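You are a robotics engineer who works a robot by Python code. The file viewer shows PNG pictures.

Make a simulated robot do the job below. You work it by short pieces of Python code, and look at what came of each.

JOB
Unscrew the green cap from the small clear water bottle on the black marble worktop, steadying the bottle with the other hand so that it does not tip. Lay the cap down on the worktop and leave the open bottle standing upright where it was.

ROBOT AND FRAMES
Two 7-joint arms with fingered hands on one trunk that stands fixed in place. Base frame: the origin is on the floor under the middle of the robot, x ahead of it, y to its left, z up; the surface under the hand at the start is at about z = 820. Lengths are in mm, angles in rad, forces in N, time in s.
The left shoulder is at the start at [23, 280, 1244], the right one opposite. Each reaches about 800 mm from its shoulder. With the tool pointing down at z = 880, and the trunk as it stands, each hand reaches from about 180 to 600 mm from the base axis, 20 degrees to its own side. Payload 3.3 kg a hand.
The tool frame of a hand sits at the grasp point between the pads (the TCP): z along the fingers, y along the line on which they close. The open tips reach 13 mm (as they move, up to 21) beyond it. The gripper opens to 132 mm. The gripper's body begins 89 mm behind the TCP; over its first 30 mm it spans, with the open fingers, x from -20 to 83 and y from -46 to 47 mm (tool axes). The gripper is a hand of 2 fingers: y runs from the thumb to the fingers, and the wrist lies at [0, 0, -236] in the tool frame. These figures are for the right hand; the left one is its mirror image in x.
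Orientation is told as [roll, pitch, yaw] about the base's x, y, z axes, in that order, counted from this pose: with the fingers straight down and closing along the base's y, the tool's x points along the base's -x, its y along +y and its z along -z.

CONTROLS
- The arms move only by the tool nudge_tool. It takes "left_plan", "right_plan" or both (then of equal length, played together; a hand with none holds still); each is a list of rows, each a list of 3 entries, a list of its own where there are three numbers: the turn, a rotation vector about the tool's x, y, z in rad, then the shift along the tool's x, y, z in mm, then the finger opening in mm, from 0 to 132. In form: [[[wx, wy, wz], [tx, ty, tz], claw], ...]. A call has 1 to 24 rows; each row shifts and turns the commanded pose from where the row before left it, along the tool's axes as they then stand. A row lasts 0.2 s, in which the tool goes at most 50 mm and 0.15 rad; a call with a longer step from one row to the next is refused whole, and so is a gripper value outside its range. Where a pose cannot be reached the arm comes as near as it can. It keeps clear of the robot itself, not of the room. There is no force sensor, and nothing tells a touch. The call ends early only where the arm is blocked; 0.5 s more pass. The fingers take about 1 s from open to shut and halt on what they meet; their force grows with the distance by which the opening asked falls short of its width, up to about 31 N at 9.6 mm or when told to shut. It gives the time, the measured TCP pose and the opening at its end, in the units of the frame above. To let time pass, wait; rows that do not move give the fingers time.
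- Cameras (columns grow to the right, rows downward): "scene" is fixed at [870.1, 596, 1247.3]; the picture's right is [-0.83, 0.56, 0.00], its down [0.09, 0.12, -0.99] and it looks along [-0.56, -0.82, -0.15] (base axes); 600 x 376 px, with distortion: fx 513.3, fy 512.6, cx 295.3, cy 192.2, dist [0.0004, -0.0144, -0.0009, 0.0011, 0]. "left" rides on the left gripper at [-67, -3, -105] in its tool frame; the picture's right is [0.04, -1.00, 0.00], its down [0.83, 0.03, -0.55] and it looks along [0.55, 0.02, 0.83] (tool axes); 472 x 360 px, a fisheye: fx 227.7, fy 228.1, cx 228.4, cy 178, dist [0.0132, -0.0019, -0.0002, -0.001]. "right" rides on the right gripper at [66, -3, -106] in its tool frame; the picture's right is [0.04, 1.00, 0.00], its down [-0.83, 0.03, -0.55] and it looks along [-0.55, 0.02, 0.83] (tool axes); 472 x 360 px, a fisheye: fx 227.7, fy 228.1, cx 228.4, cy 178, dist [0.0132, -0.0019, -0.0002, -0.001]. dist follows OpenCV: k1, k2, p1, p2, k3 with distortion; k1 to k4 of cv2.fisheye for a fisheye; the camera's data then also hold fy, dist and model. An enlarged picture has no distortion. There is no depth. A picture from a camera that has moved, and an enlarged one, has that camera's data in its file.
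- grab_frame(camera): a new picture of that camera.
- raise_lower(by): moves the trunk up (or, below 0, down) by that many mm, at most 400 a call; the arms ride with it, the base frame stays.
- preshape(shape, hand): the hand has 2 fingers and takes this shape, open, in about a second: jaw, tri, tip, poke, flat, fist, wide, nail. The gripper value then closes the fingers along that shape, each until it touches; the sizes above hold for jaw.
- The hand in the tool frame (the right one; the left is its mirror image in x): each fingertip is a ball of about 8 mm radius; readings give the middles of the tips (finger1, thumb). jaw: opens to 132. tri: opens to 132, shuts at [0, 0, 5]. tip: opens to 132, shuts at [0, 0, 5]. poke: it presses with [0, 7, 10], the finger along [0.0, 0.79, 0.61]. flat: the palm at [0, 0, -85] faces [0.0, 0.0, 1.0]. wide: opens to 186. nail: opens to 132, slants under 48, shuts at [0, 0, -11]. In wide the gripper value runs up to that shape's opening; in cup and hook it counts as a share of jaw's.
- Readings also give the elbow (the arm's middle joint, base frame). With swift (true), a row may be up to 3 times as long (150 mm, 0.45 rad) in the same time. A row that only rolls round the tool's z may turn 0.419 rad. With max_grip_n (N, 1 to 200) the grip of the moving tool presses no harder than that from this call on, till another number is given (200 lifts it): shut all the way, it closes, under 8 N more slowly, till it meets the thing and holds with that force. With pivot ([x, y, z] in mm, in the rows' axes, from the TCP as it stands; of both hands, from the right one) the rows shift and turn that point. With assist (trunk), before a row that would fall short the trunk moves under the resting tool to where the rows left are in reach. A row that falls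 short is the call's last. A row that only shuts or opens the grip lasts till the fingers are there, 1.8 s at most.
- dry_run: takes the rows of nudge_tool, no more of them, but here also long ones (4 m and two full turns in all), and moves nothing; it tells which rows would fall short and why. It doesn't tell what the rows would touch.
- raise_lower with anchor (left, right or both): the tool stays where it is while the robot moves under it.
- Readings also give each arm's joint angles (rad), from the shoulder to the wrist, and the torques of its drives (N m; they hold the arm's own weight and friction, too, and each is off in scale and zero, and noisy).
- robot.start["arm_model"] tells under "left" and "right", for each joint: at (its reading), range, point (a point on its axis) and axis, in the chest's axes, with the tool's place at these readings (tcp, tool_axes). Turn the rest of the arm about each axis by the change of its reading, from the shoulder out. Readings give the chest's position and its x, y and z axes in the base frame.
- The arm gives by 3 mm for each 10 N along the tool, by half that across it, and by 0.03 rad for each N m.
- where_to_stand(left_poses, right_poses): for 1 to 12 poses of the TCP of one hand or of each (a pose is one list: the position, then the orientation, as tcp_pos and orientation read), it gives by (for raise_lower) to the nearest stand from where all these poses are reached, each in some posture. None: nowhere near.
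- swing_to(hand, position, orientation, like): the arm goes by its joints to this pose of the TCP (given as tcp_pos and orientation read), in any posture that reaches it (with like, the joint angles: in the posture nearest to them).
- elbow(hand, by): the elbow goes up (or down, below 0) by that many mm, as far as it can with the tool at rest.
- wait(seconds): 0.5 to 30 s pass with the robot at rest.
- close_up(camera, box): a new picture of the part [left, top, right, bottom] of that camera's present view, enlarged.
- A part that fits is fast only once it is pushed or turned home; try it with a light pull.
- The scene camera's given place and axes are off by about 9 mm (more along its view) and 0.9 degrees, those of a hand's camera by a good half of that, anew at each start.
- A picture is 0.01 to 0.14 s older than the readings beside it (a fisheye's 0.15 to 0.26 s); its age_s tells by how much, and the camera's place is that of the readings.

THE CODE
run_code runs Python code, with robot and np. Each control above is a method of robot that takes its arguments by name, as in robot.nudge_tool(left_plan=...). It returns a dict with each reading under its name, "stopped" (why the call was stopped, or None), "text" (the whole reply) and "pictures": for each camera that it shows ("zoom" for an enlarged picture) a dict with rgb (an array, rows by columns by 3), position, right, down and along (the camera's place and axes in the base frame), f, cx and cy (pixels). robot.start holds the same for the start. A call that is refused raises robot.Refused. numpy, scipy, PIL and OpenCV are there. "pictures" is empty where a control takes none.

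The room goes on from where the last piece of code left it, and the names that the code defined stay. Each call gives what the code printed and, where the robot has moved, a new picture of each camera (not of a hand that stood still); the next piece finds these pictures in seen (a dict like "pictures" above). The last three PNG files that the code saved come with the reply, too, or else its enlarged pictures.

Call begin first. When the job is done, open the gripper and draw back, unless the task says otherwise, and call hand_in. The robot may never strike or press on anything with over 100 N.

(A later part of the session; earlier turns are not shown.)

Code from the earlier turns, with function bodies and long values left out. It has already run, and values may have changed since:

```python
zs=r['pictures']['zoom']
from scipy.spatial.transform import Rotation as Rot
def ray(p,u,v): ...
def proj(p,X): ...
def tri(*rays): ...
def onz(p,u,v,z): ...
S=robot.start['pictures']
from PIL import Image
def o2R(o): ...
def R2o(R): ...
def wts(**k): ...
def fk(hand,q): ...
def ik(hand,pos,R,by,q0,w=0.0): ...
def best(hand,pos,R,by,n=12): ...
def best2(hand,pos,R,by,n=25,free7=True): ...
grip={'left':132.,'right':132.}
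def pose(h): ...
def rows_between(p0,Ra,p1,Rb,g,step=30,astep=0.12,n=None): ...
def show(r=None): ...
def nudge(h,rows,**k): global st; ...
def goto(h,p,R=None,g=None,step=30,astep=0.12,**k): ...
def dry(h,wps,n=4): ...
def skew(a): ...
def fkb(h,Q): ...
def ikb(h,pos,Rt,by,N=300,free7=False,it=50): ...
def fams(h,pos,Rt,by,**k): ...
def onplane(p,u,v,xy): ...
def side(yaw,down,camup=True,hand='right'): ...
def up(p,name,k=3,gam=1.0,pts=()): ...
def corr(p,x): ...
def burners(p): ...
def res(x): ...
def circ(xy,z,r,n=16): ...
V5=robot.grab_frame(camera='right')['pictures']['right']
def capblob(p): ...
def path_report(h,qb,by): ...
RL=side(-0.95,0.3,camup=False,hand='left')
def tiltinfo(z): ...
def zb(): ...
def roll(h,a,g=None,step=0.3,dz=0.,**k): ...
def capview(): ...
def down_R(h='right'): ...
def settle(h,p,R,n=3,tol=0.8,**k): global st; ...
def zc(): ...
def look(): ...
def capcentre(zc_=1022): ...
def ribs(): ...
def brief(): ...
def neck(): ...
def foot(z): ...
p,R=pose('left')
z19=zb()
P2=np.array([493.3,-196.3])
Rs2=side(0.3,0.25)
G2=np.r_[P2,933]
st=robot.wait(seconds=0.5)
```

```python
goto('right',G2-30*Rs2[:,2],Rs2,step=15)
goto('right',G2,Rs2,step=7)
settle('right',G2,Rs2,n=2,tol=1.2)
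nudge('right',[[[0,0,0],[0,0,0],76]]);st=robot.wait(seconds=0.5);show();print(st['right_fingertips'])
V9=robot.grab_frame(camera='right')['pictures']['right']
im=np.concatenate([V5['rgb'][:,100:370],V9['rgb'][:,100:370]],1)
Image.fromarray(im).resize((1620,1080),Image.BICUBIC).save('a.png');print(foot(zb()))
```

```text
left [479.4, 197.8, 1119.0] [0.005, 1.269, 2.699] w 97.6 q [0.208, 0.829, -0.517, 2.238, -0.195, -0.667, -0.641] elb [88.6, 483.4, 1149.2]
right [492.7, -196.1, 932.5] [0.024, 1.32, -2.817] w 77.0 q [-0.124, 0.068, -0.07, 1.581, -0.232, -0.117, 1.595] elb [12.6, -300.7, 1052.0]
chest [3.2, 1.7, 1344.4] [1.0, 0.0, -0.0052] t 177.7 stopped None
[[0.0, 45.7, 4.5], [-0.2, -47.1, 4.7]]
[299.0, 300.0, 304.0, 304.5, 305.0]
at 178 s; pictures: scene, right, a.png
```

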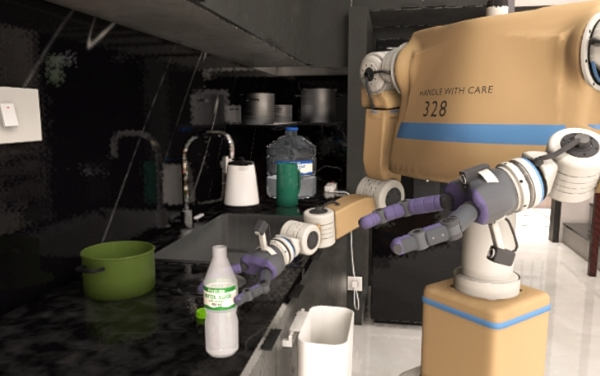

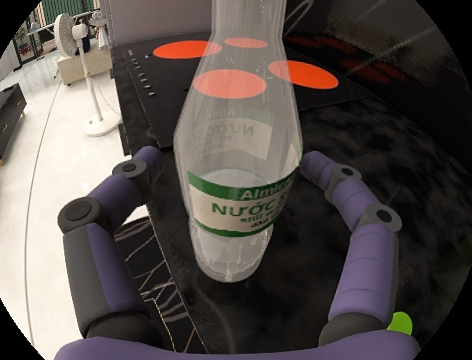

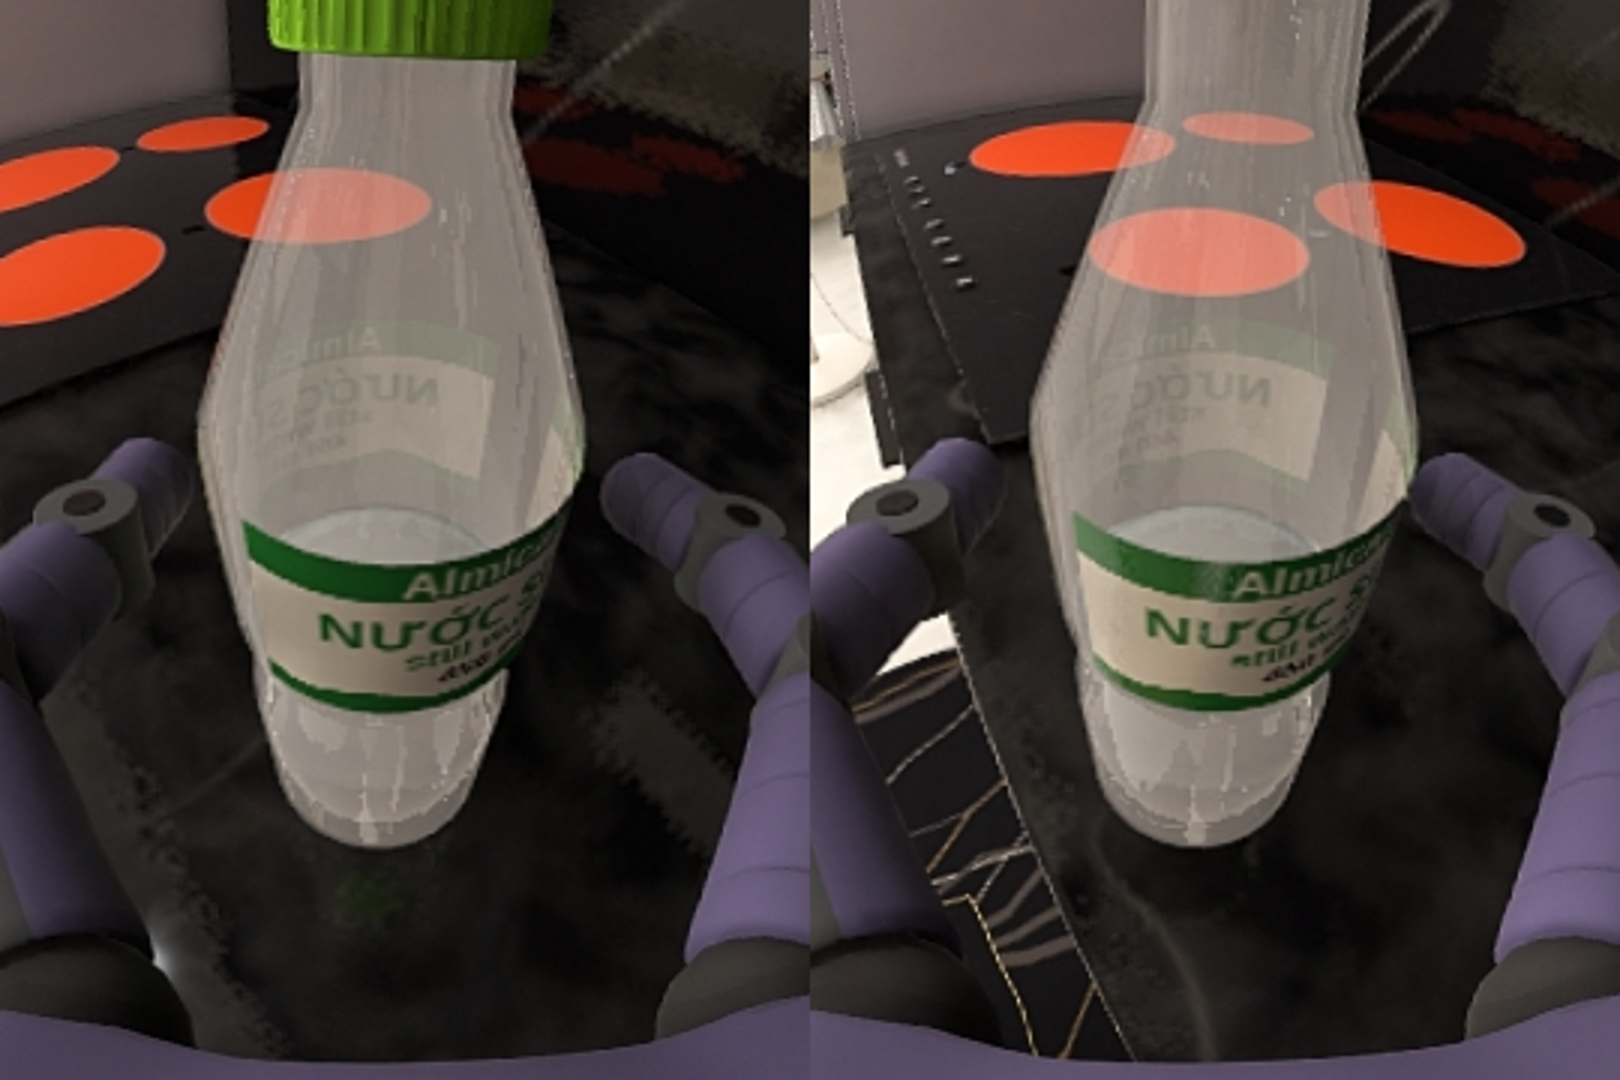

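```python
nudge('right',[[[0,0,0],[0.3,1.3,0],76],[[0,0,0],[0.3,1.2,0],72],[[0,0,0],[0,0,0],64],[[0,0,0],[0,0,0],58]],max_grip_n=18)
nudge('right',[[[0,0,0],[0,0,0],0]],max_grip_n=18);st=robot.wait(seconds=0.5);show();print(st['right_fingertips'],foot(zb()))
pick2=pose('right')
goto('right',pick2[0]+[0,0,22],pick2[1],step=4);st=robot.wait(seconds=0.5);show();print(st['right_fingertips'])
z20=zb()
```

```text
left [479.4, 197.9, 1119.0] [0.005, 1.269, 2.699] w 97.6 q [0.208, 0.829, -0.517, 2.238, -0.195, -0.667, -0.641] elb [88.6, 483.4, 1149.2]
right [494.7, -200.1, 933.7] [0.021, 1.321, -2.817] w 50.5 q [-0.12, 0.075, -0.065, 1.583, -0.239, -0.119, 1.604] elb [13.4, -300.5, 1055.6]
chest [3.2, 1.8, 1344.4] [1.0, 0.0, -0.0052] t 181.1 stopped None
[[-0.1, 33.2, 4.4], [-0.5, -34.0, 3.6]] [296.5, 297.5, 302.0, 303.0, 303.5]
left [479.5, 197.7, 1119.0] [0.005, 1.269, 2.699] w 97.6 q [0.208, 0.829, -0.517, 2.238, -0.195, -0.667, -0.641] elb [84.0, 485.4, 1147.6]
right [494.3, -200.9, 955.4] [0.024, 1.322, -2.817] w 50.5 q [-0.133, 0.079, -0.058, 1.677, -0.25, -0.197, 1.627] elb [9.6, -300.6, 1054.1]
chest [3.4, 1.5, 1344.4] [1.0, 0.0, -0.0054] t 183.3 stopped None
[[-0.1, 33.2, 4.4], [-0.5, -34.0, 3.6]]
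at 183 s; pictures: scene, right, 403_zoom.png, 406_zoom.png
```

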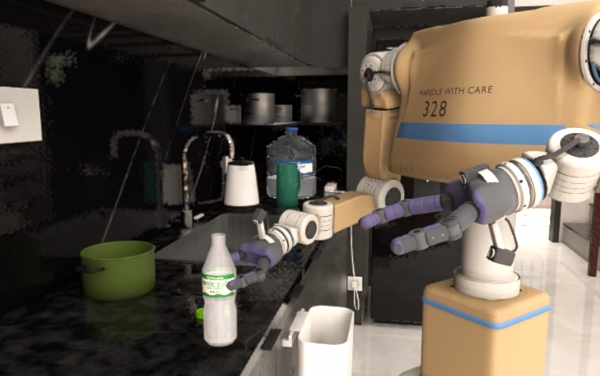

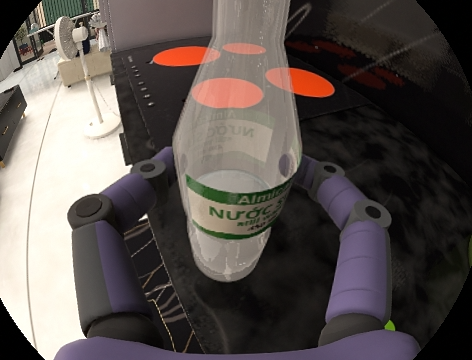

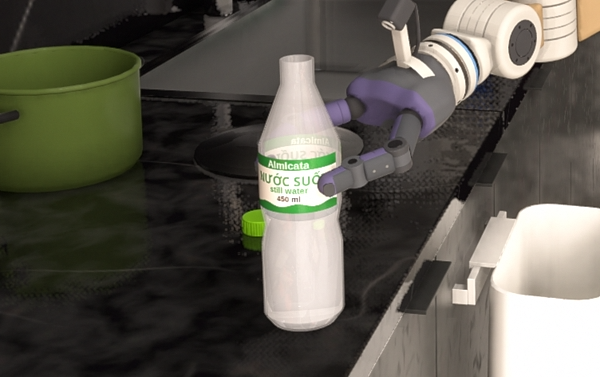

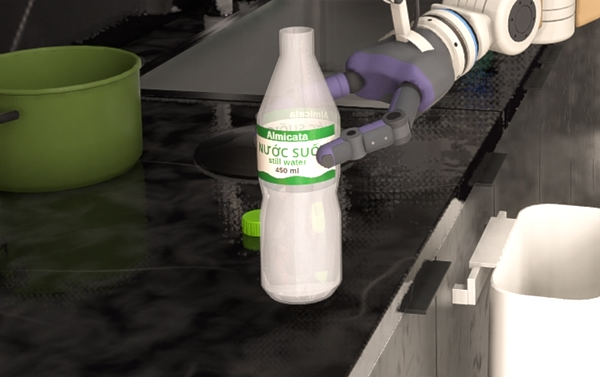

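```python
def smooth(h,p1,Rb,n=24):
    p0,Ra=pose(h);rv=Rot.from_matrix(Ra.T@Rb).as_rotvec();u=np.linspace(0,1,n+1);s=3*u**2-2*u**3;rows=[];R=Ra.copy()
    for ds in np.diff(s):
        rows.append([(rv*ds).tolist(),(R.T@((p1-p0)*ds)).tolist(),float(grip[h])]);R=R@Rot.from_rotvec(rv*ds).as_matrix()
    return nudge(h,rows)
Rh=Rot.from_rotvec([0,0,-0.1]).as_matrix()@pick2[1]
H=np.array([547.3,-381.])
smooth('right',np.r_[H,955],Rh);show()
smooth('right',np.r_[H,940],Rh,n=6);st=robot.wait(seconds=0.5);show()
z21=robot.close_up(camera='scene',box=[100,215,220,345])['pictures']['zoom']
Image.fromarray(np.concatenate([zs['rgb'][:,150:450],z21['rgb'][:,150:450]],1)).resize((1200,754),Image.BICUBIC).save('a.png')
```

```text
left [478.9, 197.4, 1119.9] [0.003, 1.269, 2.697] w 97.6 q [0.206, 0.829, -0.517, 2.239, -0.194, -0.668, -0.641] elb [87.8, 483.5, 1147.1]
right [547.2, -379.6, 956.0] [0.01, 1.323, -2.932] w 50.5 q [0.065, 0.358, 0.162, 1.347, -0.447, -0.016, 1.841] elb [63.2, -384.7, 1077.1]
chest [4.8, 0.1, 1344.6] [1.0, 0.0, -0.0057] t 188.2 stopped None
left [478.9, 197.3, 1119.8] [0.003, 1.269, 2.697] w 97.6 q [0.206, 0.829, -0.517, 2.239, -0.194, -0.668, -0.641] elb [87.8, 483.5, 1147.1]
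right [548.6, -383.2, 940.8] [0.032, 1.316, -2.902] w 50.5 q [0.086, 0.363, 0.147, 1.269, -0.449, 0.035, 1.812] elb [73.8, -389.5, 1076.4]
chest [4.8, 0.1, 1344.6] [1.0, 0.0, -0.0058] t 190.0 stopped None
at 190 s; pictures: scene, right, a.png
```

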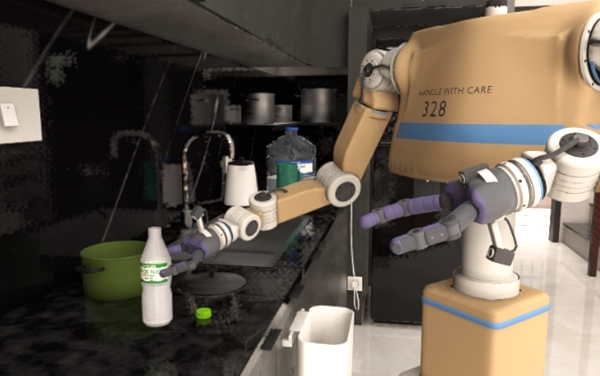

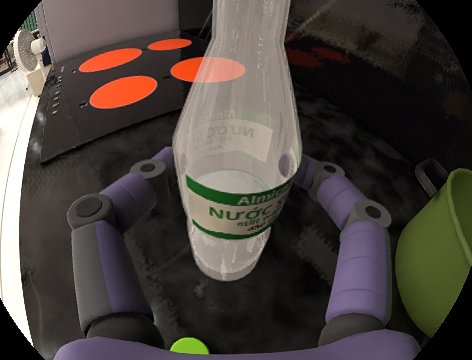

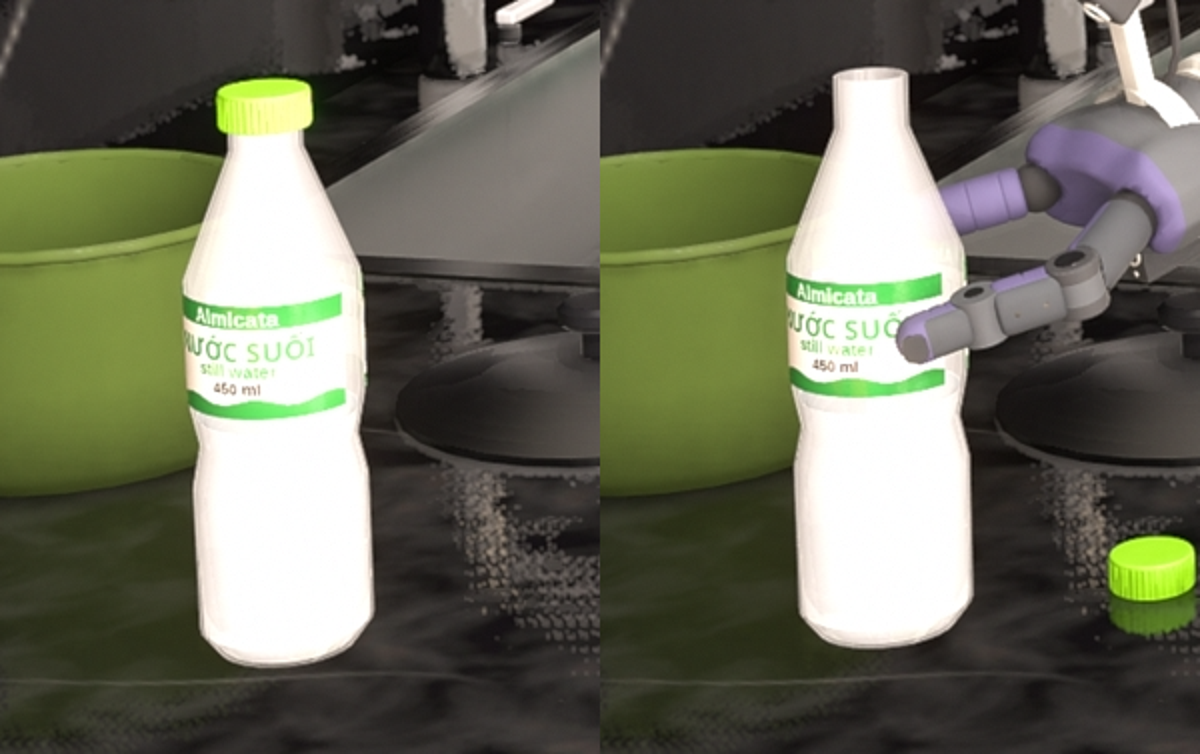

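```python
p,R=pose('right');print(st['right_joint torques'])
for i in range(7):
    d=np.array([-0.3,0.5,-1.5]) if i<3 else np.array([0,0,-1.5])
    nudge('right',[[[0,0,0],(R.T@d).tolist(),0]]);print(st['right_tcp_pos'],st['right_joint torques'])
    if i>=5 or st['right_tcp_pos'][2]<933.5: break
z22=robot.close_up(camera='scene',box=[100,215,220,345])['pictures']['zoom']
Image.fromarray(np.concatenate([zs['rgb'][:,150:450],z22['rgb'][:,150:450]],1)).resize((1200,754),Image.BICUBIC).save('a.png')
```

```text
[8.71, 5.08, 2.61, 5.9, 0.57, 1.3, 0.04]
[548.8, -380.2, 939.3] [8.33, 4.55, 2.87, 6.24, 0.68, 1.23, 0.04]
[547.4, -381.2, 935.5] [9.22, 4.59, 2.49, 5.83, 0.62, 1.36, -0.02]
[548.0, -380.6, 934.3] [9.26, 4.5, 2.4, 5.83, 0.65, 1.35, -0.01]
[546.4, -380.1, 934.1] [7.18, 4.36, 2.31, 5.23, 0.46, 0.85, 0.01]
[546.5, -379.3, 934.0] [4.52, 3.81, 1.37, 3.3, 0.04, -0.16, 0.04]
[548.5, -380.1, 933.0] [4.31, 4.06, 0.99, 1.9, 0.06, -0.59, 0.03]
at 193 s; pictures: scene, right, a.png
```

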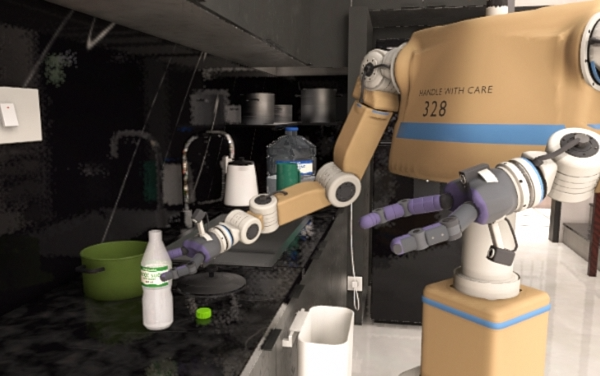

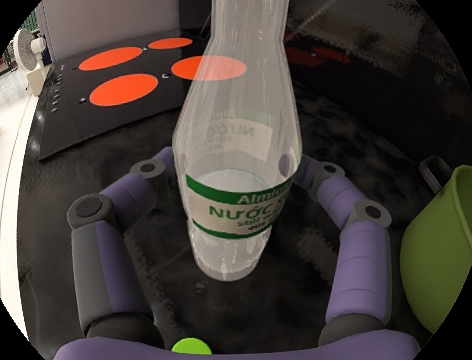

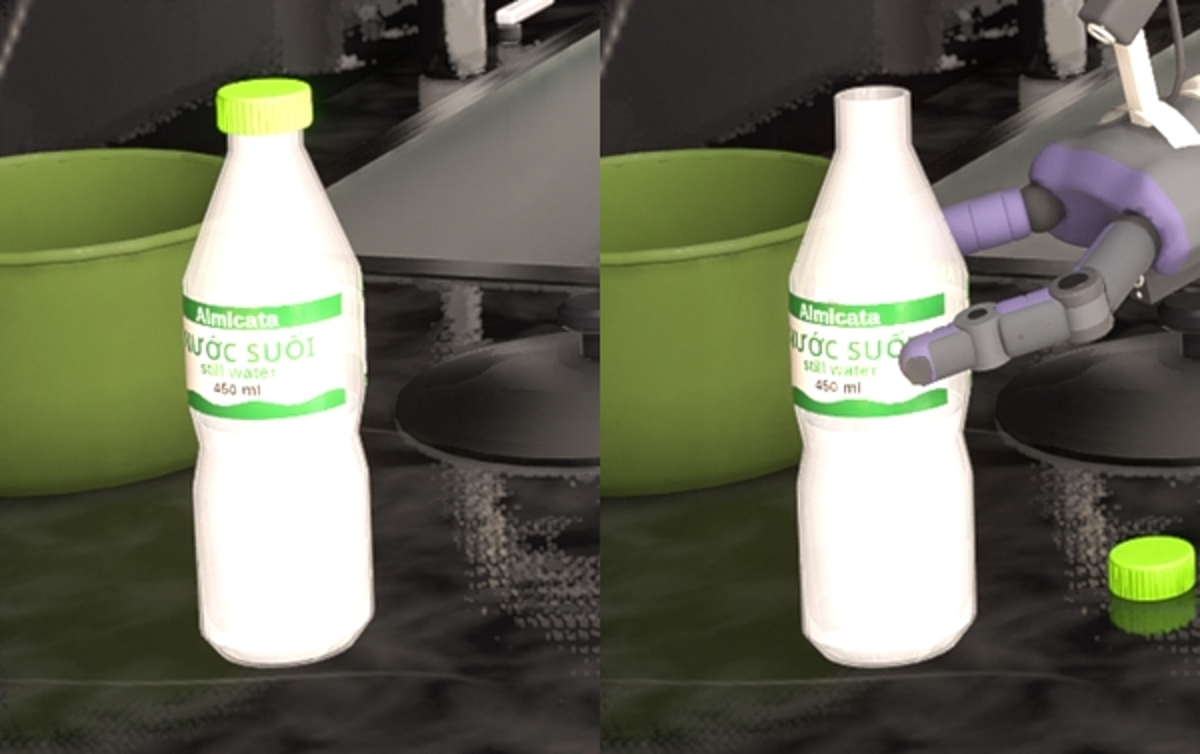

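```python
p,R=pose('right')
nudge('right',[[[0,0,0],(R.T@[0,0,1.2]).tolist(),0]]*2);print(st['right_joint torques'])
nudge('right',[[[0,0,0],[0,0,0],g] for g in (46,50,54,58,64,72,85,105)]);print(st['right_gripper_width'])
p,R=pose('right')
goto('right',p-40*R[:,2],R,step=10,max_grip_n=200)
goto('right',p-130*R[:,2],R,step=22)
goto('right',[390,-420,1080],R,g=132,step=25)
st=robot.wait(seconds=3);show()
z23=robot.close_up(camera='scene',box=[100,215,220,345])['pictures']['zoom']
Image.fromarray(np.concatenate([zs['rgb'],z23['rgb']],1)).save('a.png')
f1=robot.grab_frame(camera='scene')['pictures']['scene']['rgb']
Image.fromarray(np.concatenate([S['scene']['rgb'][:,:390],f1[:,:390]],1)).resize((1560,752),Image.BICUBIC).save('b.png')
z24=robot.close_up(camera='right',box=[130,90,340,340])['pictures']['zoom'];up(z24,'c.png',2,0.8)
```

```text
[4.65, 4.84, 1.69, 3.12, 0.01, -0.15, 0.1]
103.0
left [478.9, 198.4, 1118.5] [0.002, 1.267, 2.698] w 97.6 q [0.209, 0.829, -0.517, 2.236, -0.197, -0.665, -0.639] elb [86.4, 485.5, 1145.5]
right [391.1, -420.1, 1077.7] [0.03, 1.317, -2.904] w 131.5 q [-0.571, 0.515, 0.611, 2.15, -0.59, -0.106, 2.321] elb [-90.1, -439.9, 1125.2]
chest [2.6, -1.1, 1344.4] [1.0, 0.0, -0.0046] t 203.8 stopped None
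at 204 s; pictures: scene, right, a.png, b.png, c.png
```

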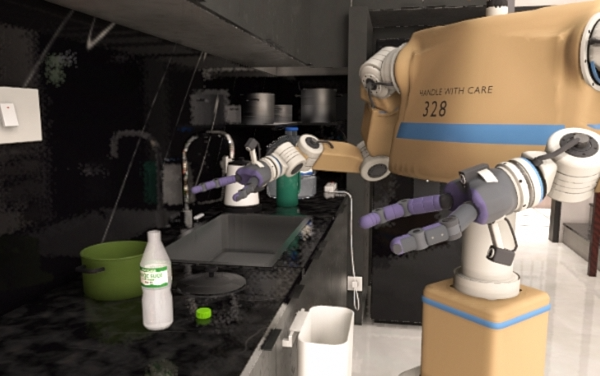

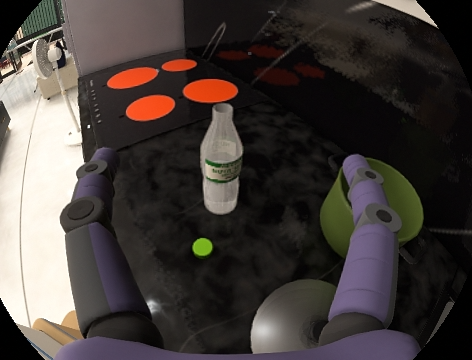

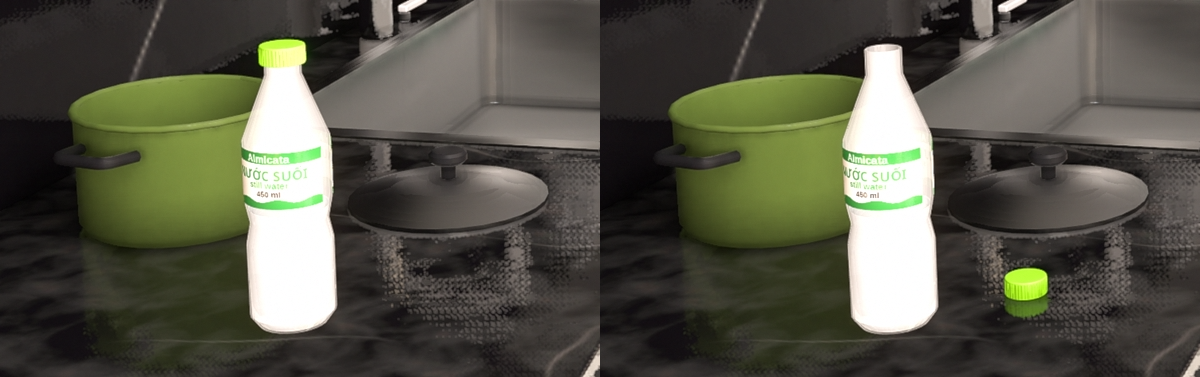

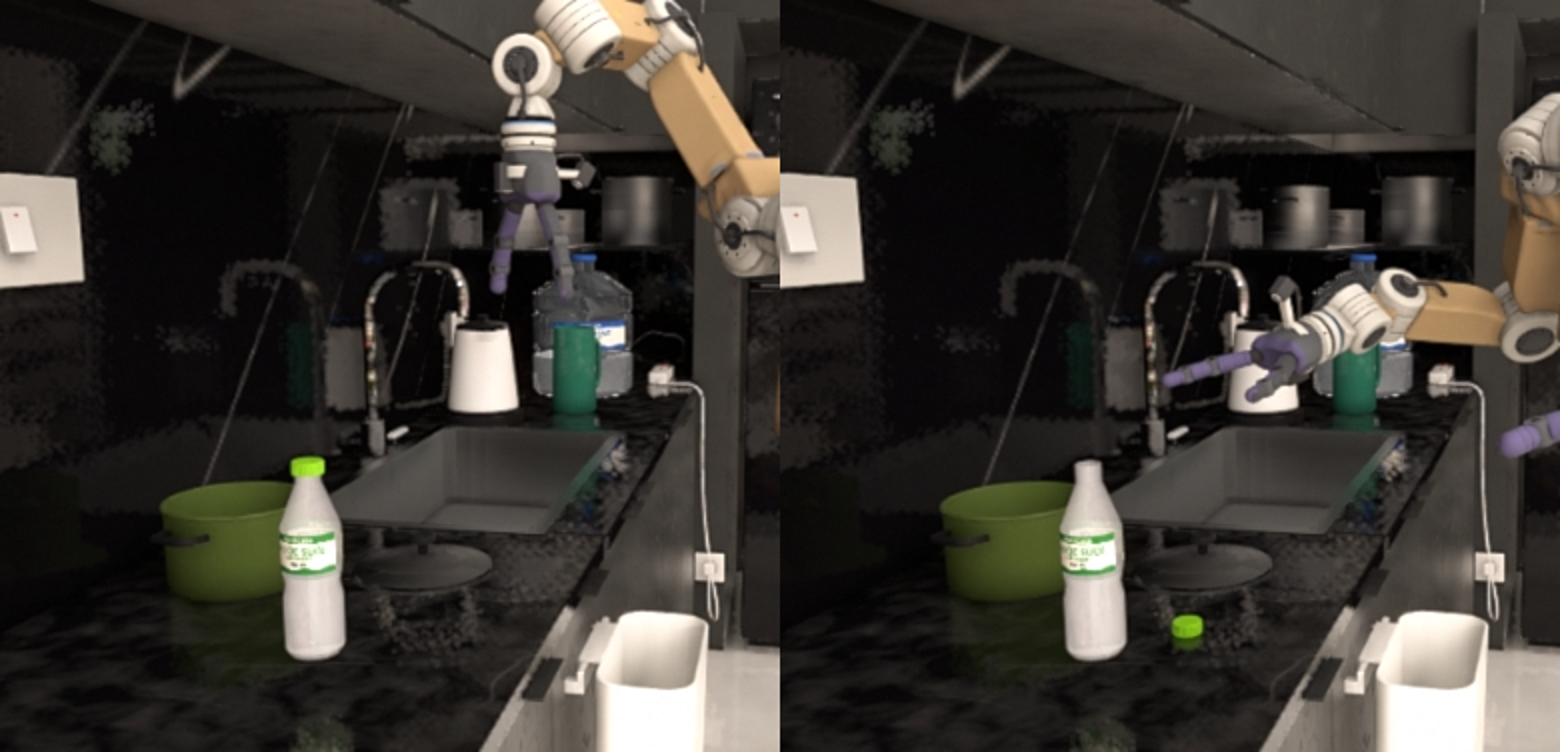

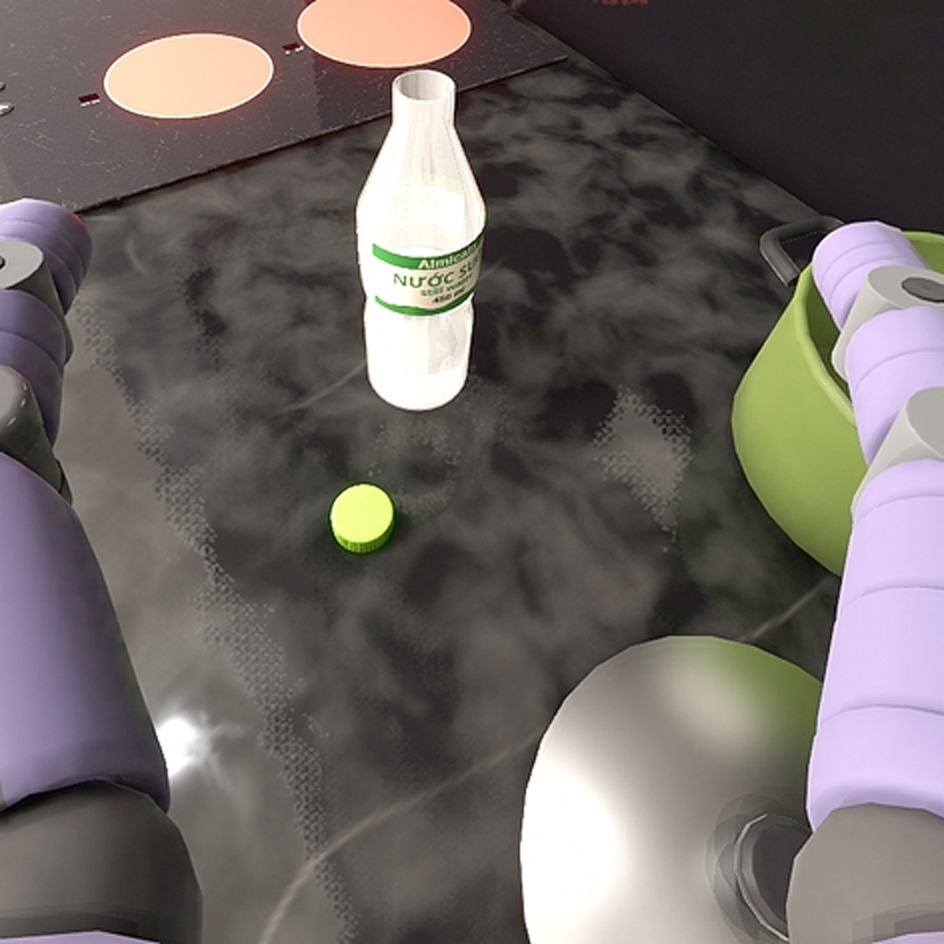

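Request:
hand_in()

```text
Handed in.
```

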